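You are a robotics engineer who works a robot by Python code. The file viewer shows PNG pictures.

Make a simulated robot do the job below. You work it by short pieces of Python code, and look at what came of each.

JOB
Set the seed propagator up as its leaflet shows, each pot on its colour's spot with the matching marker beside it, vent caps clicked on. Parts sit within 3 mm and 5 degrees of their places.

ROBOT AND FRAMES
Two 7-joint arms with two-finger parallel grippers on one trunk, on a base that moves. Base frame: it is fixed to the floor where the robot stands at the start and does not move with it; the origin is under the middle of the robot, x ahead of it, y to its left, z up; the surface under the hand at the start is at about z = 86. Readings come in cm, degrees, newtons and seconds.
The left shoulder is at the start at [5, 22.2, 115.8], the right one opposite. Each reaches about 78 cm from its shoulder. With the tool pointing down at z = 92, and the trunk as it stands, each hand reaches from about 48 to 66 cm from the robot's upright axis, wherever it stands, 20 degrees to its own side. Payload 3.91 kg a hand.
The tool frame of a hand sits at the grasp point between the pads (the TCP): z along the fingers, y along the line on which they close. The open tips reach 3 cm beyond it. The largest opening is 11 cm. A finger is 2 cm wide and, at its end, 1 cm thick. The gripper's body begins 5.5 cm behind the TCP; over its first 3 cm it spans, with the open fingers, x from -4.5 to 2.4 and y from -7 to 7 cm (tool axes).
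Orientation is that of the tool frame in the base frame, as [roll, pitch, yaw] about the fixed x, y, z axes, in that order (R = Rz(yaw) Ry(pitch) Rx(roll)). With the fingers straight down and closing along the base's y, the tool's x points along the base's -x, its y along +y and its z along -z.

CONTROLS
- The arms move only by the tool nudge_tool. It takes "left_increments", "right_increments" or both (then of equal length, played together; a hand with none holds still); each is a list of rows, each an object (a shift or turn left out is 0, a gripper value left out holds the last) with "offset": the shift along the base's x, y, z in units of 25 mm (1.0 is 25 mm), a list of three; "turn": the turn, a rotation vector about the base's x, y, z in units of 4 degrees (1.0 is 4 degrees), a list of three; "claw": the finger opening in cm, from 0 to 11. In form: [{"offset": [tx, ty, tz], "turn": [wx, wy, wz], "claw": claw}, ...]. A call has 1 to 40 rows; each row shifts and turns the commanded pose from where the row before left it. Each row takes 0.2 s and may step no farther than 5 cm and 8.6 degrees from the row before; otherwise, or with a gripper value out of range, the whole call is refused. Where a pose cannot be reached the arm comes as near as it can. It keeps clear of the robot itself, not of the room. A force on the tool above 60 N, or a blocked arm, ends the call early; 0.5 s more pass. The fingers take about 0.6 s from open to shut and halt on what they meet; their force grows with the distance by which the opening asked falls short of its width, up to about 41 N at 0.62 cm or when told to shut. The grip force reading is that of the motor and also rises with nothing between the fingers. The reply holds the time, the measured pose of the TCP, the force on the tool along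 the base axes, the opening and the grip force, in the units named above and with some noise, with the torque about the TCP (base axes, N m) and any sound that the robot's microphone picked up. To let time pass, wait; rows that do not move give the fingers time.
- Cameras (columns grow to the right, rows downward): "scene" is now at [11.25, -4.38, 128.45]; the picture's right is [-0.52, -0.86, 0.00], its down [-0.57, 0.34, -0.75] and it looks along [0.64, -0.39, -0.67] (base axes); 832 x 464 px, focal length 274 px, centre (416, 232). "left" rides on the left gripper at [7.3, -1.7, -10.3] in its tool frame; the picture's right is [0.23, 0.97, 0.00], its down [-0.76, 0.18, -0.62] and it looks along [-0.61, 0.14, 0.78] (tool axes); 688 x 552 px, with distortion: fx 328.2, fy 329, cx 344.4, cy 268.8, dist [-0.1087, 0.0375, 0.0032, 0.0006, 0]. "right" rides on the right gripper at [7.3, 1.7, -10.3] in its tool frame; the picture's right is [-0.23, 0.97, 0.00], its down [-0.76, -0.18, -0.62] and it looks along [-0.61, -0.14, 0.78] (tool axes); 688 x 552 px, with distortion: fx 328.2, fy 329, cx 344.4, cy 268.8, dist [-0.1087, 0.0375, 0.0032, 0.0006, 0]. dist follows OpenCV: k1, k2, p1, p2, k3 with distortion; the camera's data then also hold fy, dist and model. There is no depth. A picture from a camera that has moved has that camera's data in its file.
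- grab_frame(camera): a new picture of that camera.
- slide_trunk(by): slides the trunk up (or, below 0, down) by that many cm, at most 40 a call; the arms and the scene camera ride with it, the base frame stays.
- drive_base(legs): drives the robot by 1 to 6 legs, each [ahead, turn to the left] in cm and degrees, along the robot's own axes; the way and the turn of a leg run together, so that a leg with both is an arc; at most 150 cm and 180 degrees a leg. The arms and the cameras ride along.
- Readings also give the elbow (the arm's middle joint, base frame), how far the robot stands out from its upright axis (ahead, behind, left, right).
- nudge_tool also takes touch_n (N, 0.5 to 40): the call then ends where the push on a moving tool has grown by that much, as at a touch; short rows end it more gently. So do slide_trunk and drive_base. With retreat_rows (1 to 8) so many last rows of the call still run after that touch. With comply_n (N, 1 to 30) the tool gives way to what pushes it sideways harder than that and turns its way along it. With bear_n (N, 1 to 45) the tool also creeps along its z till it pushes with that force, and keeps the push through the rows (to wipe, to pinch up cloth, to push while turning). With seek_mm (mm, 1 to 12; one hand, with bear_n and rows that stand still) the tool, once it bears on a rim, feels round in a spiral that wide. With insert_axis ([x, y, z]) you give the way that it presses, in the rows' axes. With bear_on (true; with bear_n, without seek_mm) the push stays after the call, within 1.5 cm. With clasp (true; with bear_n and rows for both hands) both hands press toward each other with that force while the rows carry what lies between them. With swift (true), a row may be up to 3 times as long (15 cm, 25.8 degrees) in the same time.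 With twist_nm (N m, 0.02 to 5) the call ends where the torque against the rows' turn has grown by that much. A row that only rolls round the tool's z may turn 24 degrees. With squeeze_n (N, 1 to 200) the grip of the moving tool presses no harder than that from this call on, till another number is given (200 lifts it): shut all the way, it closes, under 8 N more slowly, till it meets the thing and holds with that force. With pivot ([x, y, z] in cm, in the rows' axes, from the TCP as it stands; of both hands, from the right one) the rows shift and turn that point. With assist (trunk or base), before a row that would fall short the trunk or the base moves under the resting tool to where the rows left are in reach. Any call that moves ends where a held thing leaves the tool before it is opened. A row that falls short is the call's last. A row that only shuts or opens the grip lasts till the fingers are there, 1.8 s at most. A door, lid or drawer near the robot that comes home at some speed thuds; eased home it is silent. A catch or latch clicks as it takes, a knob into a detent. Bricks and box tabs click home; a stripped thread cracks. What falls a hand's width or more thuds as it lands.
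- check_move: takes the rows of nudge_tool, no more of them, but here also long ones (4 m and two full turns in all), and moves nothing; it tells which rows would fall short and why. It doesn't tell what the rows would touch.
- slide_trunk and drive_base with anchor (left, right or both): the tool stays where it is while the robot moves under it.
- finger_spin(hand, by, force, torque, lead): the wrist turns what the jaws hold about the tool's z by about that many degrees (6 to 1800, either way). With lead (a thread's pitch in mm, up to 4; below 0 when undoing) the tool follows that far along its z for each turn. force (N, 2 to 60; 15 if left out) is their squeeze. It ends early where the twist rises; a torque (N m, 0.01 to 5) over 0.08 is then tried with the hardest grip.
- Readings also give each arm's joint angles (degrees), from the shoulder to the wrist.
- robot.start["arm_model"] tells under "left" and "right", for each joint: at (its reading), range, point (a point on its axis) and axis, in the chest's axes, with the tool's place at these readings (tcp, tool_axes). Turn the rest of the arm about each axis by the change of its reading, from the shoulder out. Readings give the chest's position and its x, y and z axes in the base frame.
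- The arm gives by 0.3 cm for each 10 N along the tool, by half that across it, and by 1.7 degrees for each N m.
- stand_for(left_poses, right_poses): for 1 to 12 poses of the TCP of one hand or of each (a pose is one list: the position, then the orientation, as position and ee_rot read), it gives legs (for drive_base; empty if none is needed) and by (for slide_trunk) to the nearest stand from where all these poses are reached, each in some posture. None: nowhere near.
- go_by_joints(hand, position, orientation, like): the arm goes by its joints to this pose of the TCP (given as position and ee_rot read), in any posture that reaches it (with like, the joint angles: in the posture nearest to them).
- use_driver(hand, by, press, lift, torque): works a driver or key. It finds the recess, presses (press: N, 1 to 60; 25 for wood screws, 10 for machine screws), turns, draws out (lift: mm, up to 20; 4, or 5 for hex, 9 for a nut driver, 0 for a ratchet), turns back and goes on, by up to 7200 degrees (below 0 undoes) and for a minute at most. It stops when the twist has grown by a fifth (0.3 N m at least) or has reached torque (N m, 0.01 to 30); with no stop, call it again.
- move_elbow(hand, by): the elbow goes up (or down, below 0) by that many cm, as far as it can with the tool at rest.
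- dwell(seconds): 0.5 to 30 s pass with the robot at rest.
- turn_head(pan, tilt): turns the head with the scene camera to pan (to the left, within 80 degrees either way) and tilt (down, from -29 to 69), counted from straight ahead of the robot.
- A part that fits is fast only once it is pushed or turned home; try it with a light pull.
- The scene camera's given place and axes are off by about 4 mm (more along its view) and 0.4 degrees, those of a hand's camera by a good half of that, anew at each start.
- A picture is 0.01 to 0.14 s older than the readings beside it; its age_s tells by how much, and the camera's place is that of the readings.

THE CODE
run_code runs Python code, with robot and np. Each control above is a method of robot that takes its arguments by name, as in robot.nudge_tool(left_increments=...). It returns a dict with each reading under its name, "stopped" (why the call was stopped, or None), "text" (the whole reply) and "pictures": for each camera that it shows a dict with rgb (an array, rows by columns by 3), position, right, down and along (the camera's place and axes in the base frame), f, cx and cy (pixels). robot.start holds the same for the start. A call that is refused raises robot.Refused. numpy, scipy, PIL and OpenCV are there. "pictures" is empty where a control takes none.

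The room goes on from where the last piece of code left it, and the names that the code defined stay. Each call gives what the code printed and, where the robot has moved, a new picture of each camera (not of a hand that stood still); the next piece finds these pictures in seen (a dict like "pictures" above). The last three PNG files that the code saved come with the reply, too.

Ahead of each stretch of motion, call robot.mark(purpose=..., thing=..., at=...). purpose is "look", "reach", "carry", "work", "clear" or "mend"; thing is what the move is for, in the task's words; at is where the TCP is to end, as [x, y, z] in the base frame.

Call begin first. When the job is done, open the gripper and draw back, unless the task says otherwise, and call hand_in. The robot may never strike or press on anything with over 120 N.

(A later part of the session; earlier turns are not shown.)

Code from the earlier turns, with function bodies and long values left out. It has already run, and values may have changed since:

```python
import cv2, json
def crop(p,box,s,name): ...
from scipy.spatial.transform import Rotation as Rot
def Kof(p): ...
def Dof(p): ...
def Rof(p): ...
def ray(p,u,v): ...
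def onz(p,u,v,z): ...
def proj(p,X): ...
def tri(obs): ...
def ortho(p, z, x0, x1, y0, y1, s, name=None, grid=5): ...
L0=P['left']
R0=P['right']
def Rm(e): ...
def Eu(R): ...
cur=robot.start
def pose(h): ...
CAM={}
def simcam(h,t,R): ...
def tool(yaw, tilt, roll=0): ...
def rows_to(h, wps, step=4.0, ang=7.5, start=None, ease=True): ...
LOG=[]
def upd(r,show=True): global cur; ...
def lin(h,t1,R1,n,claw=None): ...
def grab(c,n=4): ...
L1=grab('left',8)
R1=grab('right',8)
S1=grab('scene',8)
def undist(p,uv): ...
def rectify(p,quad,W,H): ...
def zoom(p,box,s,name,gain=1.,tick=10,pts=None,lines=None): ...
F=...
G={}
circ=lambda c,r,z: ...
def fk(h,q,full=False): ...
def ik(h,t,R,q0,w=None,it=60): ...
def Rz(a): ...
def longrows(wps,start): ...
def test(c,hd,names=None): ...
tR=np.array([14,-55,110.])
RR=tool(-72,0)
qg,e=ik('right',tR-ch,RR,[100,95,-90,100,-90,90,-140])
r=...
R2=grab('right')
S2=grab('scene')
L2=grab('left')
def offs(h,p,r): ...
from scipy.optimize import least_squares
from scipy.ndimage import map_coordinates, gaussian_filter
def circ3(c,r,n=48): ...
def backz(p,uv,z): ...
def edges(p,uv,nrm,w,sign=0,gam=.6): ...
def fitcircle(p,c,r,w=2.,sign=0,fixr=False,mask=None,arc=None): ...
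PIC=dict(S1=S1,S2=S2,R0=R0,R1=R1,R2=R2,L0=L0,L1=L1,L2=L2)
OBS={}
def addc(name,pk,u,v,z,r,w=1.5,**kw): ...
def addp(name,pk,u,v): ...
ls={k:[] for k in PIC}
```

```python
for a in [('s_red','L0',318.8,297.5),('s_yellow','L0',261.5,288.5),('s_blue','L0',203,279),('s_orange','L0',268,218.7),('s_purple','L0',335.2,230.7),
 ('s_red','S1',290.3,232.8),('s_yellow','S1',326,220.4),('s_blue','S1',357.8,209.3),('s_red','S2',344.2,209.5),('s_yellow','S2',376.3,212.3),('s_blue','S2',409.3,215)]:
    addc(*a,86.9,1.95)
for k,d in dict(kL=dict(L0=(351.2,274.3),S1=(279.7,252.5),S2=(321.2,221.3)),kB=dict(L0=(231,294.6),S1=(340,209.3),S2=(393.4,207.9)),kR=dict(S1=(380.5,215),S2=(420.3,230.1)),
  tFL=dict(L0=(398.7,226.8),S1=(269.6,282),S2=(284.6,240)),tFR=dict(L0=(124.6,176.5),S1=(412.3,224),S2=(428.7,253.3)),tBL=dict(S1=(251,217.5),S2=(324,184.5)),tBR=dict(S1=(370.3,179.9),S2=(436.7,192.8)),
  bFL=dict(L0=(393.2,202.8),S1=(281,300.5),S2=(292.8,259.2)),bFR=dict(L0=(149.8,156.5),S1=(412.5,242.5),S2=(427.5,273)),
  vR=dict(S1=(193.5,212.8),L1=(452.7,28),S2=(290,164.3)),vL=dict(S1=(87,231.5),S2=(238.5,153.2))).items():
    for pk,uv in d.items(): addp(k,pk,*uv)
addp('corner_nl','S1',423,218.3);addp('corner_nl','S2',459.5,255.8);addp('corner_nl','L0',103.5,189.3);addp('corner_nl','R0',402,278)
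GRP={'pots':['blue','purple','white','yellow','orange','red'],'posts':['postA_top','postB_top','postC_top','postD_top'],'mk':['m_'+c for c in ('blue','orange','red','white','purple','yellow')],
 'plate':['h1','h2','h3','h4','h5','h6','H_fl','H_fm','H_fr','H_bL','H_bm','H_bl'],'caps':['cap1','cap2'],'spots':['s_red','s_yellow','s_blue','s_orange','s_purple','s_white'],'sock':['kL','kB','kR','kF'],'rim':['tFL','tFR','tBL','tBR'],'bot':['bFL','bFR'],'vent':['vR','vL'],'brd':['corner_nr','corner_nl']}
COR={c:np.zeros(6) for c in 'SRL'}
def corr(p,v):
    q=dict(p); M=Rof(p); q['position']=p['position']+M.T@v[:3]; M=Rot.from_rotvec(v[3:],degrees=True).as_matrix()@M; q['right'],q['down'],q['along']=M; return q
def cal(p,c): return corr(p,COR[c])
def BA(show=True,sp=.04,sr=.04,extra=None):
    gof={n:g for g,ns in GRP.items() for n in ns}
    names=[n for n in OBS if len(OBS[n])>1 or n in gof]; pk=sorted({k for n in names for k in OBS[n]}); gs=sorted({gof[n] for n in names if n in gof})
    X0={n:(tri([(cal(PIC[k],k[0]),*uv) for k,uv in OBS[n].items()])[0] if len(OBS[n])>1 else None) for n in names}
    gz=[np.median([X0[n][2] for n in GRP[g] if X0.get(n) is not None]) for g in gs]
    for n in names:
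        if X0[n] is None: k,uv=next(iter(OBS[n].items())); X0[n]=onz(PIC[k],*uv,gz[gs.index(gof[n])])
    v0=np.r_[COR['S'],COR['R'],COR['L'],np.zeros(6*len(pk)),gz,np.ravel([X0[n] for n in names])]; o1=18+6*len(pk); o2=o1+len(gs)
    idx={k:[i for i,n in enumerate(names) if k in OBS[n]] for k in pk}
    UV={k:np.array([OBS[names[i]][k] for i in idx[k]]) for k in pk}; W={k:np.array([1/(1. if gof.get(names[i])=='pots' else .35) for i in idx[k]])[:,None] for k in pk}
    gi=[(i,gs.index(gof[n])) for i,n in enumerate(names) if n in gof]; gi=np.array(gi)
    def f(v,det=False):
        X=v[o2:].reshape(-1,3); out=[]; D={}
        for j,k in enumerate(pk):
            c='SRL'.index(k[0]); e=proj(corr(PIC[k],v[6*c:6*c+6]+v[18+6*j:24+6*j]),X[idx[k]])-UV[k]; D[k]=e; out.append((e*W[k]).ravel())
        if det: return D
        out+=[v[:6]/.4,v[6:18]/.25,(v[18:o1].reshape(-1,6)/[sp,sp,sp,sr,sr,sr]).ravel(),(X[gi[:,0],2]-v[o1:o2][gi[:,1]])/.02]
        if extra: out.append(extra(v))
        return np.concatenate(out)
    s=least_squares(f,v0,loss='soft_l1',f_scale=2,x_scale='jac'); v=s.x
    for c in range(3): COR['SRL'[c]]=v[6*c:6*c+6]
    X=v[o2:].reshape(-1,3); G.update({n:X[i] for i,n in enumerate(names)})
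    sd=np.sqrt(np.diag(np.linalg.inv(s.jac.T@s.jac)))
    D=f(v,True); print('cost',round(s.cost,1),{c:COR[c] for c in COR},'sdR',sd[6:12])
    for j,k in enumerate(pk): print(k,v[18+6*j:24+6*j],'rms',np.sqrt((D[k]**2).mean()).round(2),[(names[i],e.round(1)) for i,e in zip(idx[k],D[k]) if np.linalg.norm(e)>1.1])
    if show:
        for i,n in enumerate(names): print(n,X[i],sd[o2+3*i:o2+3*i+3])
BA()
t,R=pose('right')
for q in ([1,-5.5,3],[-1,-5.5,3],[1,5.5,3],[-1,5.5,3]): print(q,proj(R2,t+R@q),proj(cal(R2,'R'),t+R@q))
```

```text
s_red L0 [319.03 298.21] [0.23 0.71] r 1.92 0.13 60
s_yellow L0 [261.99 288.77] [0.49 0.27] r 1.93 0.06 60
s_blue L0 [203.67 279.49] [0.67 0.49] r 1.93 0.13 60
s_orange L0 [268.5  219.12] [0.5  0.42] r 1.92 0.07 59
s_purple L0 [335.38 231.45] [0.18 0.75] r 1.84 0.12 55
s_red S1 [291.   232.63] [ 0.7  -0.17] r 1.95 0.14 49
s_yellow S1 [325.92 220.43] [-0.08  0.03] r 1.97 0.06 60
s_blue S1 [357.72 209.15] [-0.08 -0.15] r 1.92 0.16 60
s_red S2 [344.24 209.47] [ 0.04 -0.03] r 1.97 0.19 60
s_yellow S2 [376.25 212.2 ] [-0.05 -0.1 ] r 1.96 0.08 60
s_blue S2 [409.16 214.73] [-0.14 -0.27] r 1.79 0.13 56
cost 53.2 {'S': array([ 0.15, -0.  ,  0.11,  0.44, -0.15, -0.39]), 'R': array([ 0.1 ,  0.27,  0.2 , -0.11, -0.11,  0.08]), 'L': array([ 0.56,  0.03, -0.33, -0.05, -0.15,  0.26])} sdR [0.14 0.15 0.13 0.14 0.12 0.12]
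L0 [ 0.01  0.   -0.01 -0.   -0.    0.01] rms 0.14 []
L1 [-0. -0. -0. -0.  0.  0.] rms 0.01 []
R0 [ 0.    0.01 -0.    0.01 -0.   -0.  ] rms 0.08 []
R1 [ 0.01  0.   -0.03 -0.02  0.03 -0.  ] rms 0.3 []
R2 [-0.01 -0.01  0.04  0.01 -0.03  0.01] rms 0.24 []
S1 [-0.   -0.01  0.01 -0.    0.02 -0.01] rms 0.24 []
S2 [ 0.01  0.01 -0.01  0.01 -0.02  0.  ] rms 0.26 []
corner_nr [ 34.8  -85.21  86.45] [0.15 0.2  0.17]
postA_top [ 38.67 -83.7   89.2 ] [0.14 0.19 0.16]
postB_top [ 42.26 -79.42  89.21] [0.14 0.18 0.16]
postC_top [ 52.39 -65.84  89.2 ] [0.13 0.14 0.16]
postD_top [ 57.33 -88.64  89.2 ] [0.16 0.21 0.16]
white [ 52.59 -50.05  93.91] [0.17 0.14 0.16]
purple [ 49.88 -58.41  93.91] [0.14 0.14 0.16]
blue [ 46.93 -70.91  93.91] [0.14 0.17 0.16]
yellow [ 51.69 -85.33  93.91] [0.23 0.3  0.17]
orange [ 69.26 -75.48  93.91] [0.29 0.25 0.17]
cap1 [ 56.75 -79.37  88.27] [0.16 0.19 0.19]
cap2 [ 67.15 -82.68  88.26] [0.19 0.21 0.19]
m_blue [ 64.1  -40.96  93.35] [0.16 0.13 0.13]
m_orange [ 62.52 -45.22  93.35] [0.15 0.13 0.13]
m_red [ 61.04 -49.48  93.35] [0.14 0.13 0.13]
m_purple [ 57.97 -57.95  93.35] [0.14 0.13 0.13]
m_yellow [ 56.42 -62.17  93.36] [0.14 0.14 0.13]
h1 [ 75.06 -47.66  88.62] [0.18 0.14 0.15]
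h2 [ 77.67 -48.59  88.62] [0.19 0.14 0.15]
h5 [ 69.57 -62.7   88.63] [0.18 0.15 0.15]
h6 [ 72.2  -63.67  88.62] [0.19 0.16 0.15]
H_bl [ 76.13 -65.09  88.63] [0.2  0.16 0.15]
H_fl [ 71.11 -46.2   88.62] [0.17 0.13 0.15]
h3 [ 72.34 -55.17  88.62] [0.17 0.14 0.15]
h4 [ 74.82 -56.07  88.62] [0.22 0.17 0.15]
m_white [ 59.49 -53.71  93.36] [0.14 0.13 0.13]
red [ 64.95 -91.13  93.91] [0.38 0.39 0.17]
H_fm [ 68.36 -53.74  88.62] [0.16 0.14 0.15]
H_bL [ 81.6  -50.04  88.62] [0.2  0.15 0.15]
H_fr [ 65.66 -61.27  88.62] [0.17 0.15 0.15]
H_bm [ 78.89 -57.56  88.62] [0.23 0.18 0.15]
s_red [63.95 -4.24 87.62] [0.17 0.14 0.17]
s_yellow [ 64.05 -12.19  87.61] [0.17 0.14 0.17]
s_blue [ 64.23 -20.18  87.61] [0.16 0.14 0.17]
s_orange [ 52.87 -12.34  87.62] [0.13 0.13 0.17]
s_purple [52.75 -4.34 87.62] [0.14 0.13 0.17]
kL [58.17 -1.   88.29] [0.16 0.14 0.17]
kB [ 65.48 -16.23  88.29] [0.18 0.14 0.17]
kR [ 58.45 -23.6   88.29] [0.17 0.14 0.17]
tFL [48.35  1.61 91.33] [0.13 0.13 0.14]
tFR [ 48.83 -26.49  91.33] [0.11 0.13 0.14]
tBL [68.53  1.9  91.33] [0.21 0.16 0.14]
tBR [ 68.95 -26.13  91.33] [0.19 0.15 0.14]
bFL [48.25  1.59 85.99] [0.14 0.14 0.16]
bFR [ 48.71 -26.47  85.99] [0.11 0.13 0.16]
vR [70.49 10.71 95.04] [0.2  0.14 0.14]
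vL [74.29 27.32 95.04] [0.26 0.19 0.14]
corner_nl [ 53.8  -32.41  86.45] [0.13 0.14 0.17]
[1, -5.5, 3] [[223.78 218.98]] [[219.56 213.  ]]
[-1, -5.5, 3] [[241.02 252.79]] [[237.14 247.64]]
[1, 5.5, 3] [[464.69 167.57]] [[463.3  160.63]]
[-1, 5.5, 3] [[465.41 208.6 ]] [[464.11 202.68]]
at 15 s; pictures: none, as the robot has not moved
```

```python
FLIP=np.diag([-1.,1,-1])
def Rof3(a): return Rot.from_euler('ZYX',[a[0],-a[1],a[2]],degrees=True).as_matrix()@FLIP
def ang3(R):
    e=Rot.from_matrix(R@FLIP).as_euler('ZYX',degrees=True); return np.array([e[0],-e[1],e[2]])
HS={'right':[],'left':[]}
def hs_add(h,p,r):
    t=np.array(r[h+'_position']);R=Rm(r[h+'_ee_rot']);HS[h].append((R.T@(p['position']-t),Rof(p)@R))
for h,p,r in [('right',R0,robot.start),('right',R1,LOG[0]),('right',R2,LOG[2]),('left',L0,robot.start),('left',L1,LOG[0]),('left',L2,LOG[2])]: hs_add(h,p,r)
def mount(h): return np.mean([a for a,b in HS[h]],0),Rot.from_matrix([b for a,b in HS[h]]).mean().as_matrix()
def handof(h,p):
    o,M=mount(h); U,_,Vt=np.linalg.svd(M.T@Rof(p)); R=(U@Vt).T; return p['position']-R@o,R
def here(h='right'):
    t,R=handof(h,robot.grab_frame(camera=h)['pictures'][h]); return np.r_[t,ang3(R)]
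def plan(s0,wps,win=.6,claw0=None):
    # wps: (x,y,z,yaw,tilt[,side]), speed cm/s, claw
    S=[np.array(s0,float)];T=[0];C=[claw0]
    for w in wps:
        s=np.array(list(w[0])+[0]*(6-len(w[0])),float); v=w[1] if len(w)>1 else 20
        d=s-S[-1]; T.append(T[-1]+max(np.linalg.norm(d[:3])/v,np.linalg.norm(d[3:])/38,1e-3)); S.append(s); C.append(w[2] if len(w)>2 else C[-1])
    S=np.array(S);T=np.array(T); n=max(1,int(np.ceil((T[-1]+win)/.2-1e-6))); ts=np.linspace(0,T[-1]+win,n+1)
    u=np.linspace(-win,0,25); Q=np.stack([np.interp(ts[:,None]+u,T,S[:,k]).mean(1) for k in range(6)],1)
    rows=[]
    for i in range(n):
        rv=Rot.from_matrix(Rof3(Q[i+1,3:])@Rof3(Q[i,3:]).T).as_rotvec(degrees=True)
        r=dict(offset=[float(x) for x in (Q[i+1,:3]-Q[i,:3])/2.5],turn=[float(x) for x in rv/4])
        c=C[min(len(C)-1,max(1,int(np.searchsorted(T,ts[i+1]-win/2))))]
        if c is not None: r['claw']=float(c)
        rows.append(r)
    return rows,Q
def brief(r,h):
    f=lambda k:r.get(h+'_'+k)
    extra=[l for l in r['text'].split('\n') if not l.startswith(('time','left_','right_','trunk','robot x','stands','chest','head','left joints','right joints'))]
    print('t',r.get('time'),'stop',r['stopped'],'pos',f('position'),'F',f('contact_force'),'T',f('ft_torque'),'gap',f('finger_gap'),f('finger_force'),'q',f('joint angles'),'elb',f('elbow'),'chest z',r['chest position'][2],extra)
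def send(h,rows,**kw):
    r=upd(robot.nudge_tool(**{h+'_increments':rows},**kw),False); brief(r,h)
    p=robot.grab_frame(camera=h)['pictures'][h]; hs_add(h,p,r); t,R=handof(h,p); print('   at',np.r_[t,ang3(R)]); return r
def go(wps,h='right',win=.6,check=True,**kw):
    rows,Q=plan(here(h),wps,win)
    if check:
        c=robot.check_move(**{h+'_increments':rows})['text']
        if not c.startswith('every row'): raise RuntimeError(c)
    return send(h,rows,**kw)
def chk(seq,h='right'):
    s=here(h); return robot.check_move(**{h+'_increments':longrows([(w[:3],Rof3(list(w[3:])+[0]*(6-len(w)))) for w in seq],(s[:3],Rof3(s[3:])))})['text']
def tr_(a,ya,b,yb,tl,zc=101):
    m=(np.array(a)+b)/2
    return [(a[0],a[1],zc,ya,tl),(*a,ya,tl),(a[0],a[1],zc,ya,tl),(m[0]+2,m[1],zc,(ya+yb)/2,tl),(b[0],b[1],zc,yb,tl),(*b,yb,tl),(b[0],b[1],zc,yb,tl)]
print(here(),here('left'))
J=[tr_((52.4,-65.8,90.6),-45,(58.45,-23.6,91.7),-75,0),tr_((42.3,-79.4,90.6),-55,(65.5,-16.2,91.7),0,0),tr_((38.7,-83.7,90.6),-60,(51.3,-8.3,91.7),0,0),tr_((57.3,-88.6,90.6),-52,(58.2,-1,91.7),52,12)]
for j in J: print(chk(j))
print(chk(J[0]+J[1]));print(chk(J[2]+J[3]))
print('rail',tri([(cal(S2,'S'),490,221),(cal(R1,'R'),632,70)]),tri([(cal(R2,'R'),404.7,134),(cal(R1,'R'),378,167.5)]))
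```

```text
[ 48.7  -66.36 110.06 -32.     0.3   -0.09] [ 45.7   14.6  110.44   7.2   50.89   0.1 ]
every row is in reach
right hand would fall short: row 2, 3 (row 2: joint 2, 6 at its end (1 is at the shoulder); short by 6.3 cm and 0.0 degrees; another posture of the arm reaches the last pose; with assist the robot looks for a place from which the rows are in reach)
right hand would fall short: row 1, 2, 3, 4 (row 1: joint 2, 6 at its end (1 is at the shoulder); short by 3.6 cm and 5.0 degrees; another posture of the arm reaches the last pose; with assist the robot looks for a place from which the rows are in reach)
every row is in reach
right hand would fall short: row 9, 10 (row 9: joint 2, 6 at its end (1 is at the shoulder); short by 5.9 cm and 0.0 degrees; another posture of the arm reaches the last pose; with assist the robot looks for a place from which the rows are in reach)
right hand would fall short: row 1, 2, 3, 4 (row 1: joint 2, 6 at its end (1 is at the shoulder); short by 3.6 cm and 5.0 degrees; another posture of the arm reaches the last pose; with assist the robot looks for a place from which the rows are in reach)
rail (array([ 63.32, -38.69,  88.81]), [0.06, 0.06]) (array([ 54.2 , -63.5 ,  88.98]), [0.04, 0.04])
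at 15 s; pictures: scene
```

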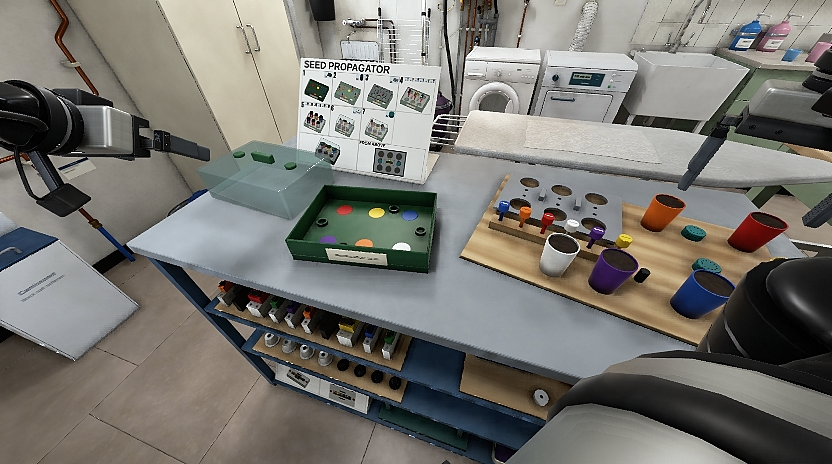

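```python
for nm,a in (('B',(42.3,-79.4)),('A',(38.7,-83.7))):
    for tl in (-15,-8,0,12):
        for yw in (-40,-70,-110):
            s=chk([(a[0]+4,a[1]+6,101,yw,tl),(*a,97,yw,tl),(*a,90.6,yw,tl),(*a,99,yw,tl)])
            print(nm,tl,yw,s[28:130] if not s.startswith('every') else 'OK')
def chestT():
    return np.array(cur['chest position']),np.array(cur['chest axes']).T
def ikw(h,s,q0):
    c,A=chestT(); q,e=ik(h,A.T@(np.array(s[:3])-c),A.T@Rof3(list(s[3:])+[0]*(6-len(s))),q0); return q,e,A@fk(h,q,True)[2][3]+c
for q0 in ([77,130,-60,111,-75,106,-122],[50,135,-50,100,-50,80,-150],[30,135,-40,100,-40,70,-150]):
    for s in ((38.7,-83.7,90.6,-70,0),(38.7,-83.7,99,-70,0),(42.3,-79.4,90.6,-65,0)): print(s,*ikw('right',s,q0))
```

```text
B -15 -40 OK
B -15 -70 OK
B -15 -110 OK
B -8 -40 OK
B -8 -70 OK
B -8 -110 OK
B 0 -40 OK
B 0 -70 OK
B 0 -110 OK
B 12 -40  row 2, 3, 4 (row 2: joint 2, 6 at its end (1 is at the shoulder); short by 4.6 cm and 0.0 degrees; an
B 12 -70  row 2, 3, 4 (row 2: joint 2, 6 at its end (1 is at the shoulder); short by 2.7 cm and 0.0 degrees; an
B 12 -110 OK
A -15 -40 OK
A -15 -70 OK
A -15 -110  row 2, 3, 4 (row 2: joint 2, 6 at its end (1 is at the shoulder); short by 6.2 cm and 0.0 degrees; an
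A -8 -40 OK
A -8 -70  row 2, 3, 4 (row 2: joint 2, 6 at its end (1 is at the shoulder); short by 2.6 cm and 0.0 degrees; an
A -8 -110  row 2, 3, 4 (row 2: joint 2, 6 at its end (1 is at the shoulder); short by 5.9 cm and 0.0 degrees; an
A 0 -40  row 2, 3, 4 (row 2: joint 2, 6 at its end (1 is at the shoulder); short by 5.2 cm and 0.0 degrees; an
A 0 -70  row 2, 3, 4 (row 2: joint 2, 6 at its end (1 is at the shoulder); short by 5.3 cm and 0.0 degrees; an
A 0 -110  row 2, 3, 4 (row 2: joint 2, 6 at its end (1 is at the shoulder); short by 5.2 cm and 0.0 degrees; an
A 12 -40  row 1, 2, 3, 4 (row 1: joint 2, 6 at its end (1 is at the shoulder); short by 1.1 cm and 1.0 degrees;
A 12 -70  row 2, 3, 4 (row 2: joint 2, 6 at its end (1 is at the shoulder); short by 7.9 cm and 0.0 degrees; an
A 12 -110  row 2, 3, 4 (row 2: joint 2, 6 at its end (1 is at the shoulder); short by 4.3 cm and 0.0 degrees; an
(38.7, -83.7, 90.6, -70, 0) [  55.47  143.24 -110.14   98.54  -61.28   48.48 -130.92] 0.00438673930847738 [ 18.59 -74.13 127.97]
(38.7, -83.7, 99, -70, 0) [  98.06  142.    -83.59   88.65  -96.14  107.82 -124.13] 3.814301069269773 [ 16.71 -76.46 112.77]
(42.3, -79.4, 90.6, -65, 0) [  73.72  143.64 -103.37  103.68  -81.81   64.79 -118.27] 0.003962630121359722 [ 16.28 -75.93 121.61]
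(38.7, -83.7, 90.6, -70, 0) [  51.35  142.01 -110.76   98.53  -56.53   45.4  -133.5 ] 0.0006111544457205519 [ 19.85 -73.69 129.04]
(38.7, -83.7, 99, -70, 0) [ 100.59  143.1   -82.79   90.23  -98.11  109.15 -124.19] 3.3014040206821065 [ 16.26 -76.28 111.76]
(42.3, -79.4, 90.6, -65, 0) [  68.49  142.64 -103.76  103.68  -78.06   60.41 -119.15] 0.0005622551350969533 [ 17.26 -75.62 123.46]
(38.7, -83.7, 90.6, -70, 0) [  54.21  142.87 -110.34   98.54  -59.87   47.52 -131.66] 0.004088801914922492 [ 18.97 -74.   128.31]
(38.7, -83.7, 99, -70, 0) [ 102.64  140.8   -82.35   87.61 -100.12  111.96 -124.98] 4.1014765033408676 [ 17.54 -76.36 111.15]
(42.3, -79.4, 90.6, -65, 0) [  49.37  138.94 -104.15  103.7   -62.05   45.62 -125.83] 0.004325923733279013 [ 21.77 -73.67 129.07]
at 15 s; pictures: scene
```

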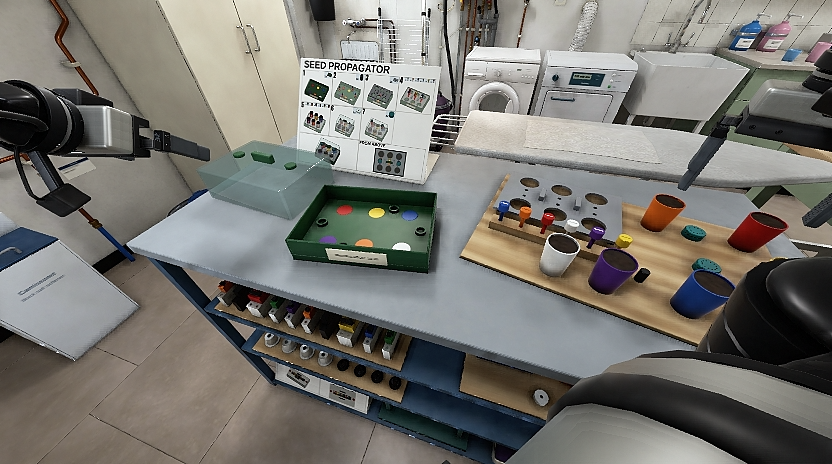

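```python
a=G['postC_top']
robot.mark(purpose='reach',thing='first post',at=[a[0],a[1],90.6])
r=go([((a[0],a[1],100,-32,0),18,3.2),((a[0],a[1],95.5,-32,0),10,3.2)])
PIC['R3']=R3=grab('right')
zoom(cal(R3,'R'),(230,60,470,300),5,'a.png',1.6,lines=[circ3(a,.72),circ3([a[0],a[1],86.45],.72)])
```

```text
t 17.1 stop None pos [52.44, -65.77, 95.49] F [0.3, -0.2, 0.2] T [0.0, -0.01, 0.01] gap 3.23 0.0 q [74.9, 124.6, -86.6, 110.3, -85.3, 78.5, -122.4] elb [26.04, -76.08, 120.01] chest z 115.86 []
   at [ 52.42 -65.8   95.46 -32.05   0.28  -0.21]
at 17 s; pictures: scene, right, a.png
```

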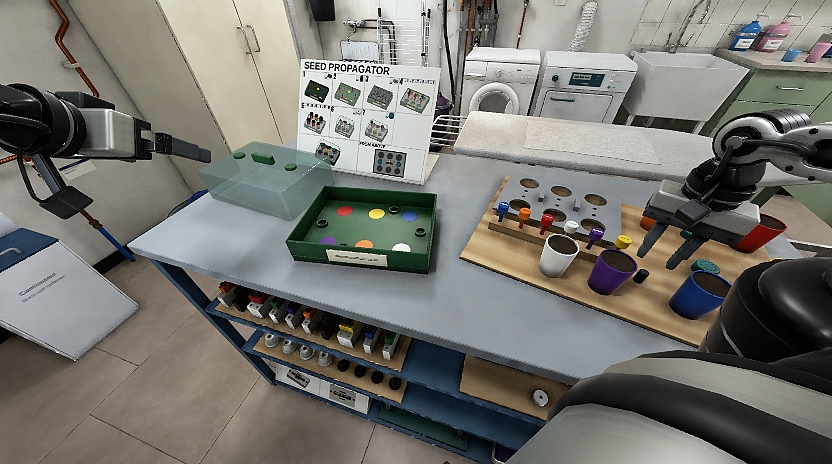

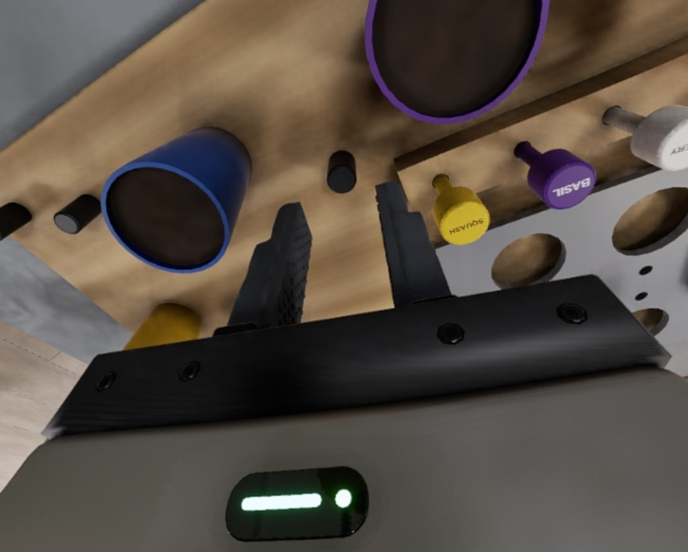

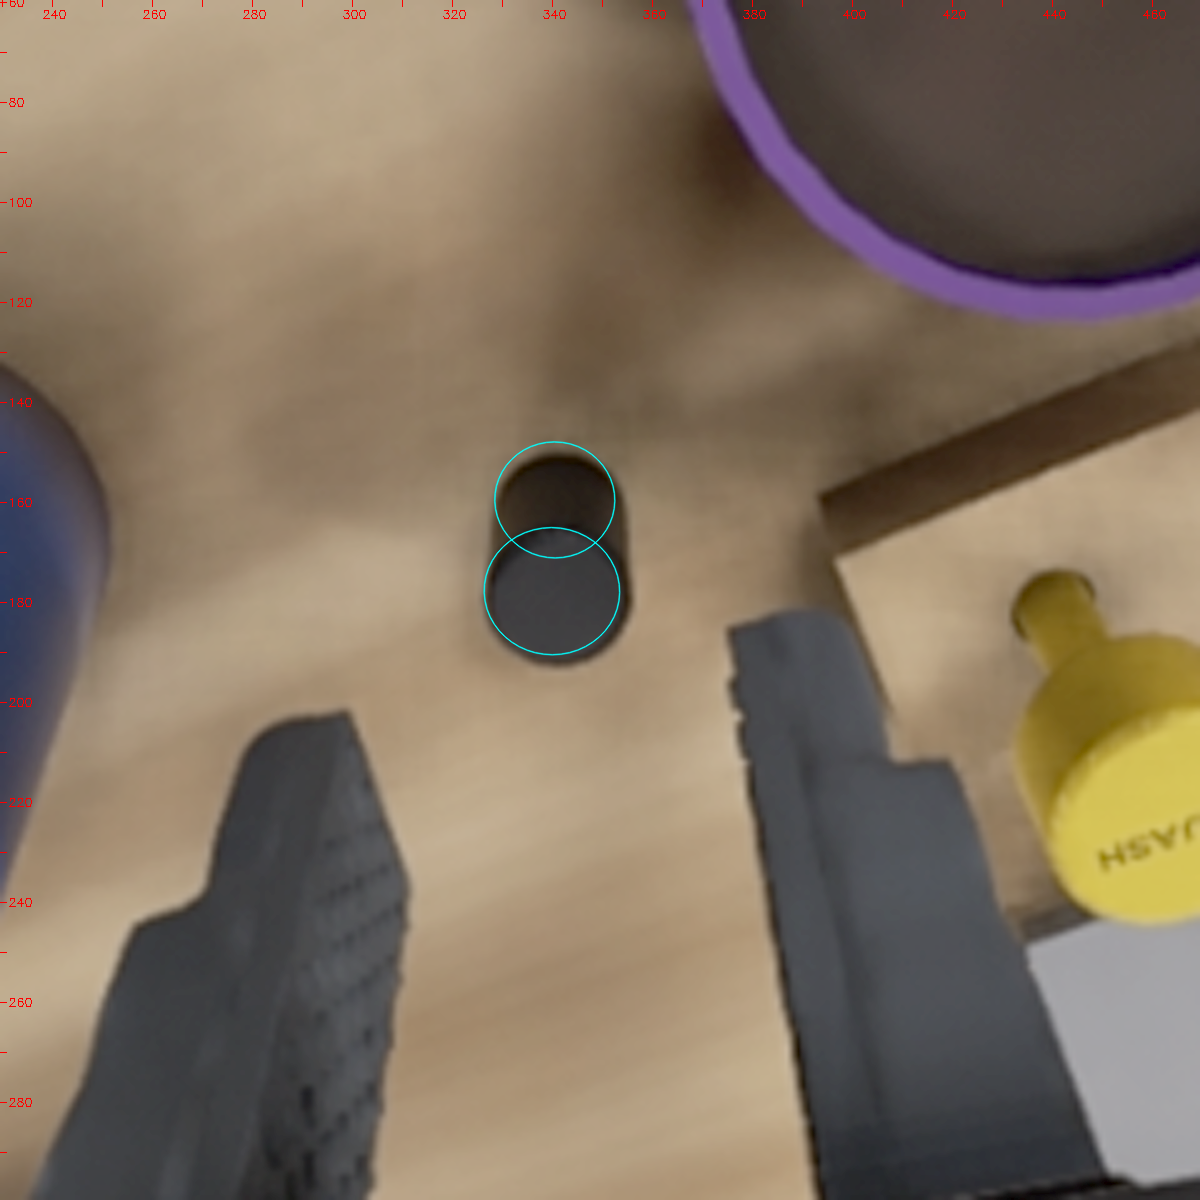

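```python
def autoadd(pk,items,**kw):
    p=PIC[pk]; pc=cal(p,pk[0]); ls=[]
    for n,r in items:
        uv=proj(pc,G[n])[0]
        c,rr,m,k=fitcircle(pc,G[n],r,kw.get('w',2.5),kw.get('sign',0)); uv2=proj(pc,c)[0]; OBS.setdefault(n,{})[pk]=uv2
        print(n,pk,uv2-uv,'c',c,'r',round(rr,3),round(m,2),k); ls.append(circ3(c,rr))
    return ls
ls=autoadd('R3',[('postC_top',.75),('postB_top',.75),('m_yellow',1.1),('m_purple',1.1),('H_fr',2.5),('h3',.4),('h4',.4),('H_fm',2.5)],w=3)
BA(False)
pc=cal(R3,'R'); t,R=handof('right',R3)
def tipfit(obs):
    # obs: (u,v,y_of_finger); returns the corner in the tool frame minus the finger's y
    A=np.zeros((3,3));b=np.zeros(3)
    for u,v,y in obs:
        o,d=ray(pc,u,v); o=R.T@(o-t)-[0,y,0]; d=R.T@d; M=np.eye(3)-np.outer(d,d);A+=M;b+=M@o
    return np.linalg.solve(A,b)
print(tipfit([(219.3,220.3,-5.505),(299.2,201.7,-1.615)]),tipfit([(236.5,252.5,-5.505),(311.5,237,-1.615)]),tipfit([(467,165,5.505),(375,185.5,1.615)]))
for n in ('postA_top','postB_top','postC_top','postD_top','kR'): print(n,G[n])
zoom(R3,(40,100,688,320),2.2,'a.png',1.5,lines=[circ3(onz(R3,*proj(pc,c.mean(0))[0],c[0,2]),.0) for c in ls][:0])
```

```text
postC_top R3 [1.22 0.99] c [ 52.48 -65.83  89.2 ] r 0.797 0.13 54
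postB_top R3 [-0.77  1.06] c [ 42.24 -79.54  89.21] r 0.793 0.17 55
m_yellow R3 [1.69 0.7 ] c [ 56.5  -62.13  93.36] r 1.104 0.14 57
m_purple R3 [2.5  0.13] c [ 58.06 -57.88  93.35] r 1.084 0.17 55
H_fr R3 [0.97 0.61] c [ 65.76 -61.25  88.62] r 2.514 0.1 48
h3 R3 [0.6  0.75] c [ 72.45 -55.15  88.62] r 0.401 0.13 60
h4 R3 [0.41 1.88] c [ 75.07 -56.1   88.62] r 0.407 0.1 60
H_fm R3 [0.93 0.97] c [ 68.49 -53.72  88.62] r 2.506 0.09 46
cost 56.9 {'S': array([ 0.19,  0.01,  0.12,  0.41, -0.11, -0.37]), 'R': array([ 0.08,  0.24,  0.24, -0.08, -0.19,  0.04]), 'L': array([ 0.56,  0.03, -0.34, -0.04, -0.16,  0.29])} sdR [0.13 0.14 0.13 0.11 0.1  0.11]
L0 [ 0.01  0.   -0.01 -0.   -0.    0.01] rms 0.14 []
L1 [-0. -0. -0. -0.  0.  0.] rms 0.01 []
R0 [-0.    0.02  0.    0.01  0.   -0.  ] rms 0.13 []
R1 [ 0.02  0.01 -0.04 -0.02  0.03  0.  ] rms 0.32 []
R2 [ 0.01 -0.    0.03  0.02 -0.03  0.  ] rms 0.24 []
R3 [-0.02 -0.02  0.02 -0.01 -0.01 -0.  ] rms 0.1 []
S1 [-0.   -0.01  0.02 -0.    0.03 -0.01] rms 0.24 []
S2 [ 0.    0.01 -0.01  0.01 -0.03  0.01] rms 0.27 []
[ 0.77 -0.04  2.85] [-1.16 -0.04  2.91] [0.86 0.11 2.77]
postA_top [ 38.72 -83.6   89.25]
postB_top [ 42.3  -79.36  89.26]
postC_top [ 52.43 -65.8   89.25]
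postD_top [ 57.34 -88.54  89.26]
kR [ 58.46 -23.6   88.31]
at 17 s; pictures: a.png
```

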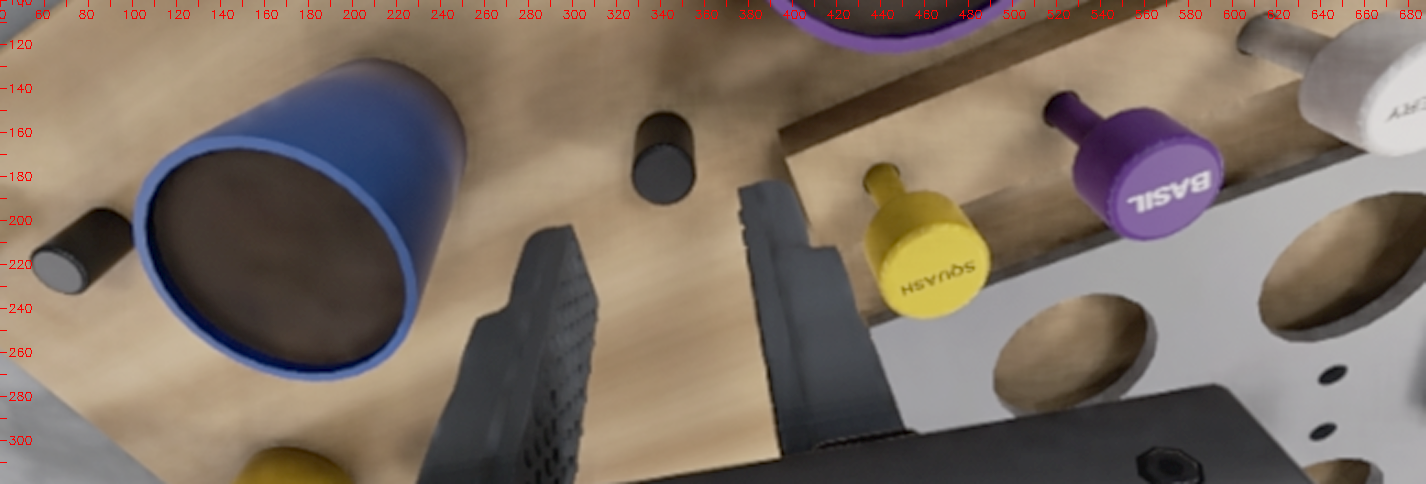

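```python
def shut(w=0.): return [dict(claw=float(w))]
def godo(wps,after,h='right',win=.4,**kw):
    rows,Q=plan(here(h),wps,win); c=robot.check_move(**{h+'_increments':rows})['text']
    if not c.startswith('every row'): raise RuntimeError(c)
    return send(h,rows+after,**kw)
a=G['postC_top']
r=godo([((a[0]+.05,a[1]-.03,90.6,-32,0),7,2.4)],shut(),squeeze_n=25)
PIC['R4']=R4=grab('right')
if 1.2<r['right_finger_gap']<1.8:
    b=G['kR']
    robot.mark(purpose='carry',thing='first post to the right socket',at=[b[0],b[1],91.7])
    r=go([((a[0],a[1],101,-32,0),16),((b[0],b[1],101,-72,0),23),((b[0],b[1],94.2,-72,0),12)])
    PIC['R5']=R5=grab('right')
    zoom(cal(R5,'R'),(270,110,420,260),8,'a.png',1.8,lines=[circ3(b,.85),circ3(b,1.15)])
    zoom(R4,(270,110,420,260),8,'b.png',1.8)
```

```text
t 19.5 stop None pos [52.35, -65.79, 90.6] F [0.3, 0.4, 0.1] T [0.01, -0.01, -0.01] gap 1.47 24.3 q [74.6, 122.5, -95.1, 108.8, -87.3, 70.1, -122.6] elb [26.99, -76.11, 119.43] chest z 115.62 []
   at [ 52.25 -65.86  90.61 -31.99  -0.37   0.3 ]
t 23.8 stop None pos [58.62, -23.68, 94.11] F [0.2, 0.2, -0.3] T [-0.02, 0.0, -0.02] gap 1.47 24.2 q [71.8, 50.1, -68.1, 88.9, -101.8, 97.4, -32.5] elb [49.59, -50.87, 110.0] chest z 115.62 []
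   at [ 58.74 -23.48  94.07 -71.63   0.09  -0.05]
at 24 s; pictures: scene, right, a.png, b.png
```

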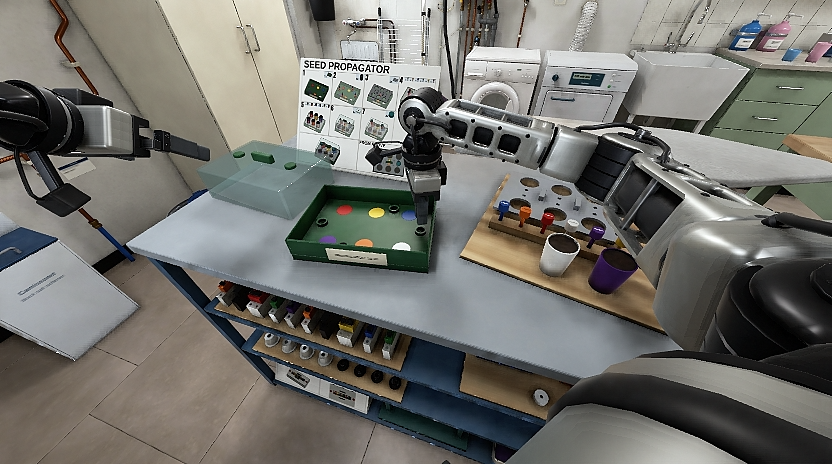

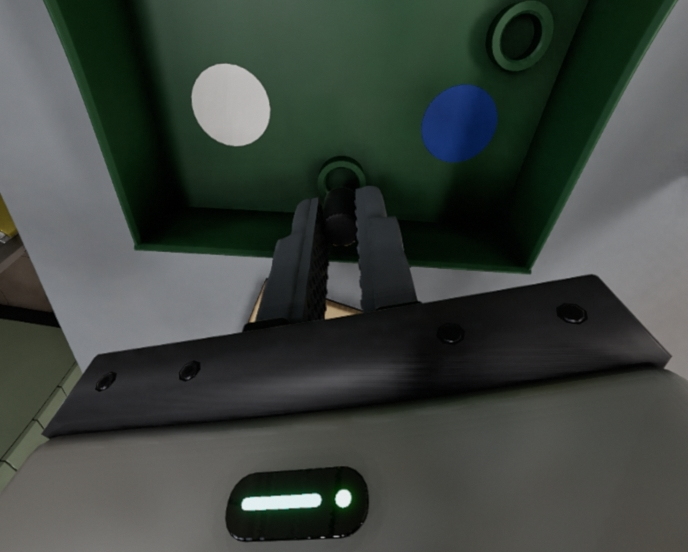

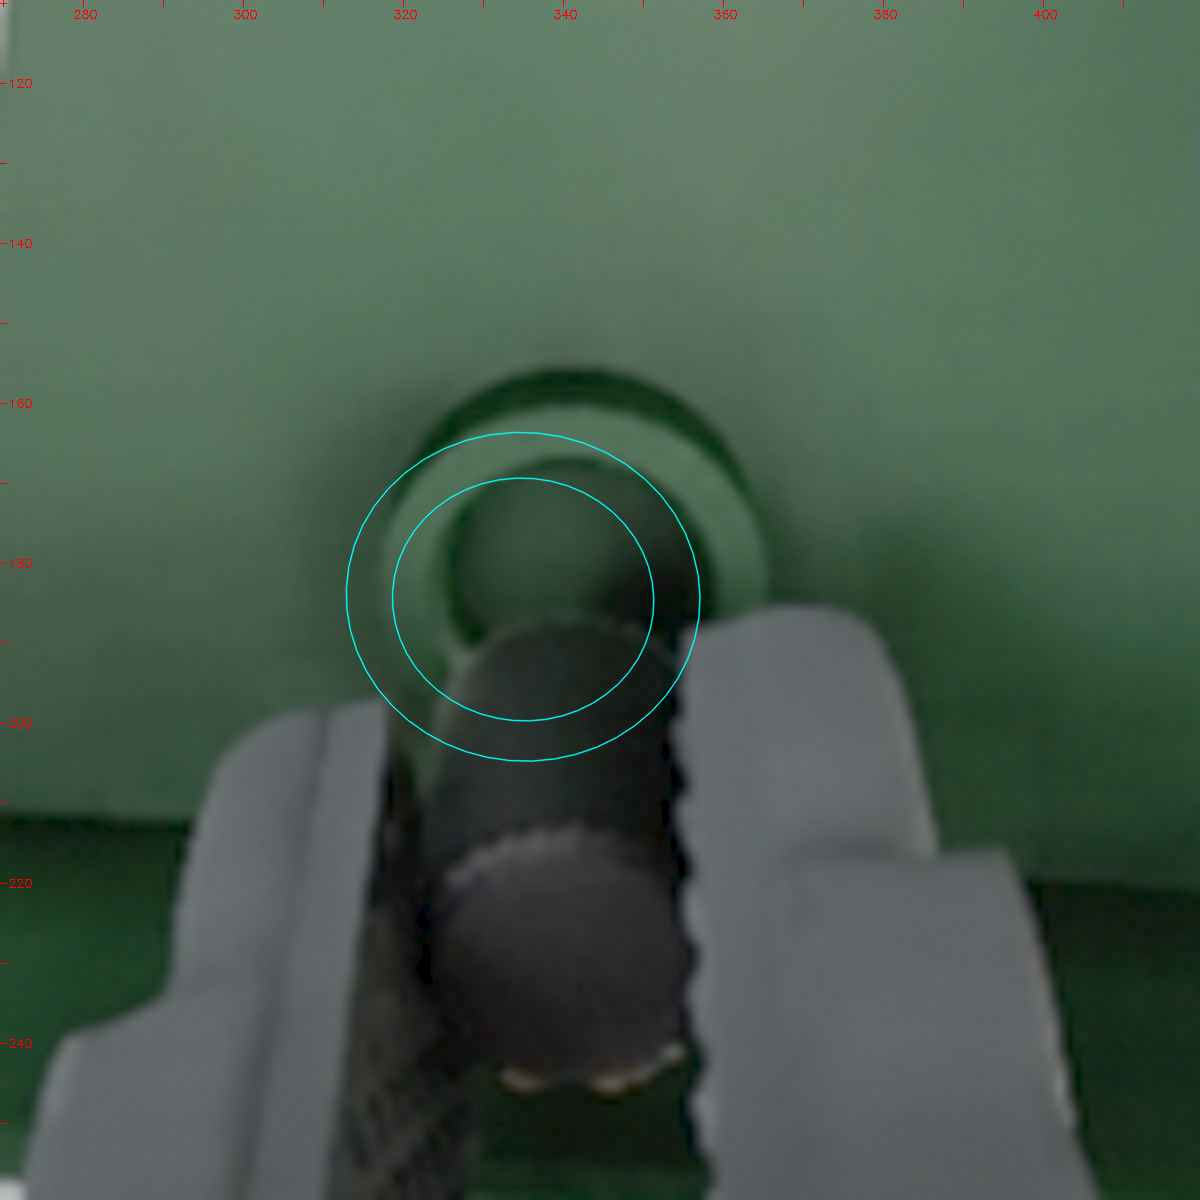

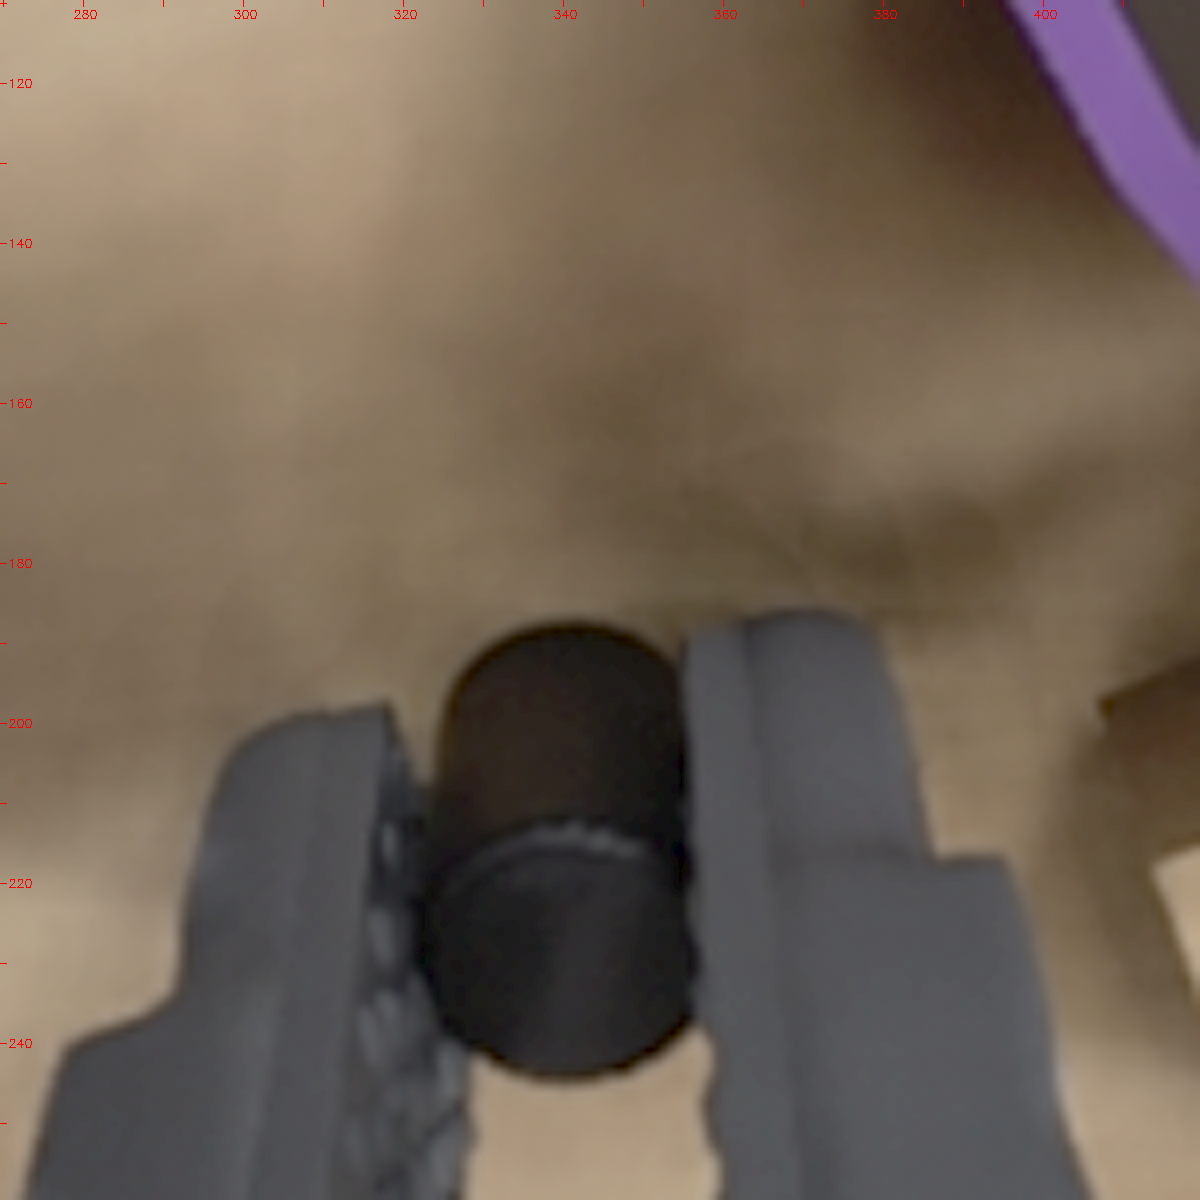

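```python
S3=grab('scene');L3=grab('left')
def relpose(p,q):
    return (Rof(p)@(q['position']-p['position'])).round(3),Rot.from_matrix(Rof(q)@Rof(p).T).as_rotvec(degrees=True).round(3)
def flow(p,q,pts):
    a=cv2.cvtColor(p['rgb'],cv2.COLOR_RGB2GRAY);b=cv2.cvtColor(q['rgb'],cv2.COLOR_RGB2GRAY)
    uv=proj(p,pts).astype(np.float32); n,st,_=cv2.calcOpticalFlowPyrLK(a,b,uv.reshape(-1,1,2),None,winSize=(21,21),maxLevel=1)
    return np.c_[n.reshape(-1,2)-uv,proj(q,pts)-uv]
print(relpose(S2,S3),relpose(L2,L3))
print(flow(S2,S3,np.array([G['s_red'],G['vR'],G['tFL'],G['white'],G['corner_nl'],[150,50,90]])))
print(flow(L2,L3,np.array([G['vR'],G['vL'],G['tBL'],[84,-10,93],[88,0,105]])))
for i,r in enumerate(LOG[-4:]):
    c=np.array(r['chest position']);A=np.array(r['chest axes']).T
    for h in ('right','left'):
        t,R=fk(h,r[h+'_joint angles']); print(h,'fk',A@t+c,ang3(A@R),'read',r[h+'_position'],ang3(Rm(r[h+'_ee_rot'])))
    print(c,A[:,0],A[:,2])
for o,M in HS['right']: print(o,Rot.from_matrix(M@mount('right')[1].T).as_rotvec(degrees=True))
```

```text
(array([0.02, 0.02, 0.01]), array([-0.  , -0.01, -0.02])) (array([-0.02, -0.02,  0.01]), array([-0.01,  0.02,  0.01]))
[[-0.08 -0.03 -0.16 -0.02]
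 [-0.27 -0.05 -0.19 -0.01]
 [-0.18 -0.1  -0.19 -0.  ]
 [ 0.14 -0.13 -0.18 -0.12]
 [-0.02 -0.09 -0.15 -0.07]
 [-0.14 -0.07 -0.16  0.02]]
[[ 0.22  0.39  0.34  0.23]
 [ 0.2   0.23  0.33  0.22]
 [ 0.17  0.36  0.36  0.22]
 [ 0.1   0.22  0.31  0.2 ]
 [ 0.28 -0.1   0.26  0.2 ]]
right fk [ 48.69 -66.32 110.1 ] [-31.95   0.22  -0.03] read [48.7, -66.31, 110.08] [-32.    0.2  -0.1]
left fk [ 45.69  14.65 110.47] [ 7.05 50.89  0.25] read [45.82, 14.61, 110.44] [ 7.2 50.9  0.2]
[  2.62 -33.27 115.65] [ 0.76  0.64 -0.  ] [0. 0. 1.]
right fk [ 52.46 -65.66  95.42] [-32.02   0.24  -0.07] read [52.44, -65.77, 95.49] [-32.    0.2  -0.2]
left fk [ 45.78  14.65 110.37] [ 7.05 50.87  0.05] read [45.83, 14.58, 110.42] [ 7.2 50.9  0.2]
[  2.66 -33.12 115.86] [0.77 0.64 0.  ] [0. 0. 1.]
right fk [ 52.3  -65.82  90.59] [-31.96  -0.34   0.38] read [52.35, -65.79, 90.6] [-31.9  -0.4   0.4]
left fk [ 45.7   14.71 110.45] [ 7.17 50.9   0.14] read [45.84, 14.59, 110.45] [ 7.1 51.   0.2]
[  2.61 -33.19 115.62] [0.77 0.64 0.  ] [0. 0. 1.]
right fk [ 58.6  -23.64  94.22] [-71.62   0.03  -0.01] read [58.62, -23.68, 94.11] [-71.6   0.1   0. ]
left fk [ 45.63  14.63 110.42] [ 7.12 50.78  0.14] read [45.84, 14.59, 110.42] [ 7.1 50.8  0.2]
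[  2.56 -33.26 115.62] [0.77 0.64 0.  ] [0. 0. 1.]
[  7.18   1.68 -10.3 ] [ 0.03  0.01 -0.04]
[  7.03   1.82 -10.25] [-0.2  -0.09  0.09]
[  7.1    1.68 -10.23] [ 0.05 -0.08 -0.  ]
[  7.12   1.7  -10.21] [ 0.07 -0.02 -0.04]
[  7.17   1.61 -10.25] [ 0.06  0.11 -0.01]
[  7.3    1.93 -10.2 ] [-0.    0.06  0.01]
at 24 s; pictures: none, as the robot has not moved
```

```python
pc=cal(R5,'R')
l=[]
for nm,u,v,z,r_,kw in [('s_white',231,104,87.62,1.9,{}),('s_blue',460,123,87.62,1.9,{}),('kB',520.5,37,88.3,.85,dict(sign=1)),('kR',341.5,182,88.3,.85,dict(sign=1,arc=(108,100)))]:
    c,rr,m,n=fitcircle(pc,onz(pc,u,v,z),r_,3,**kw); OBS.setdefault(nm,{})['R5']=proj(pc,c)[0]; print(nm,c,rr,m,n,G.get(nm)); l.append(circ3(c,rr))
addp('tFR','R5',134.7,249.3);addp('tBR','R5',530.5,273)
zoom(pc,(110,0,580,290),3,'a.png',1.8,lines=l)
BA(False,sp=.05)
for n in GRP['spots']+GRP['sock']+GRP['rim']:
    if n in G: print(n,G[n])
p4=cal(R4,'R')
ct,rr,m,n=fitcircle(p4,onz(p4,339.7,228.5,89.25),.8,2,fixr=True,sign=1,arc=(-32,50)); print('top',ct,rr,m,n)
cb,rr,m,n=fitcircle(p4,onz(p4,340.5,201,86.55),.8,2,fixr=True,sign=1,arc=(148,70)); print('bot',cb,rr,m,n)
zoom(p4,(290,160,400,260),10,'b.png',1.8,lines=[circ3(ct,.8),circ3(cb,.8)])
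```

```text
s_white [ 53.16 -20.28  87.62] 1.89410871751443 0.0739306691846596 60 None
s_blue [ 64.31 -20.1   87.62] 1.890127839257117 0.0940354605346479 59 [ 64.23 -20.17  87.64]
kB [ 65.61 -16.09  88.3 ] 0.8480789349777923 0.15284035894884057 53 [ 65.48 -16.22  88.32]
kR [ 58.8  -23.43  88.3 ] 0.8612798657271854 0.16661078223836084 31 [ 58.46 -23.6   88.31]
cost 61.1 {'S': array([ 0.16, -0.02,  0.11,  0.43, -0.1 , -0.38]), 'R': array([ 0.08,  0.3 ,  0.33, -0.13, -0.21,  0.03]), 'L': array([ 0.58,  0.02, -0.35,  0.03, -0.17,  0.27])} sdR [0.09 0.1  0.11 0.12 0.1  0.09]
L0 [ 0.02  0.   -0.01  0.   -0.    0.01] rms 0.17 []
L1 [-0.  0.  0.  0.  0.  0.] rms 0.0 []
R0 [-0.01  0.02  0.    0.01  0.   -0.  ] rms 0.09 []
R1 [ 0.02  0.   -0.06 -0.02  0.03  0.01] rms 0.31 []
R2 [ 0.01  0.01  0.02  0.02 -0.03 -0.  ] rms 0.23 []
R3 [-0.01 -0.02  0.02 -0.01 -0.01 -0.  ] rms 0.1 []
R5 [-0.01  0.    0.02 -0.   -0.    0.  ] rms 0.06 []
S1 [-0.01 -0.01  0.02  0.    0.03 -0.01] rms 0.25 []
S2 [ 0.02  0.01 -0.02  0.   -0.03  0.  ] rms 0.28 []
s_red [64.02 -4.18 87.61]
s_yellow [ 64.11 -12.15  87.61]
s_blue [ 64.31 -20.19  87.61]
s_orange [ 52.91 -12.3   87.61]
s_purple [52.78 -4.3  87.61]
s_white [ 53.18 -20.37  87.61]
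kL [58.34 -0.92 88.15]
kB [ 65.67 -16.19  88.15]
kR [ 58.8  -23.58  88.14]
tFL [48.33  1.63 91.4 ]
tFR [ 48.8  -26.42  91.41]
tBL [68.49  1.93 91.41]
tBR [ 68.93 -26.06  91.4 ]
top [ 52.36 -65.97  89.25] 0.8 0.10124787325705006 16
bot [ 52.5  -66.06  86.55] 0.8 0.04754723289041843 23
at 24 s; pictures: a.png, b.png
```

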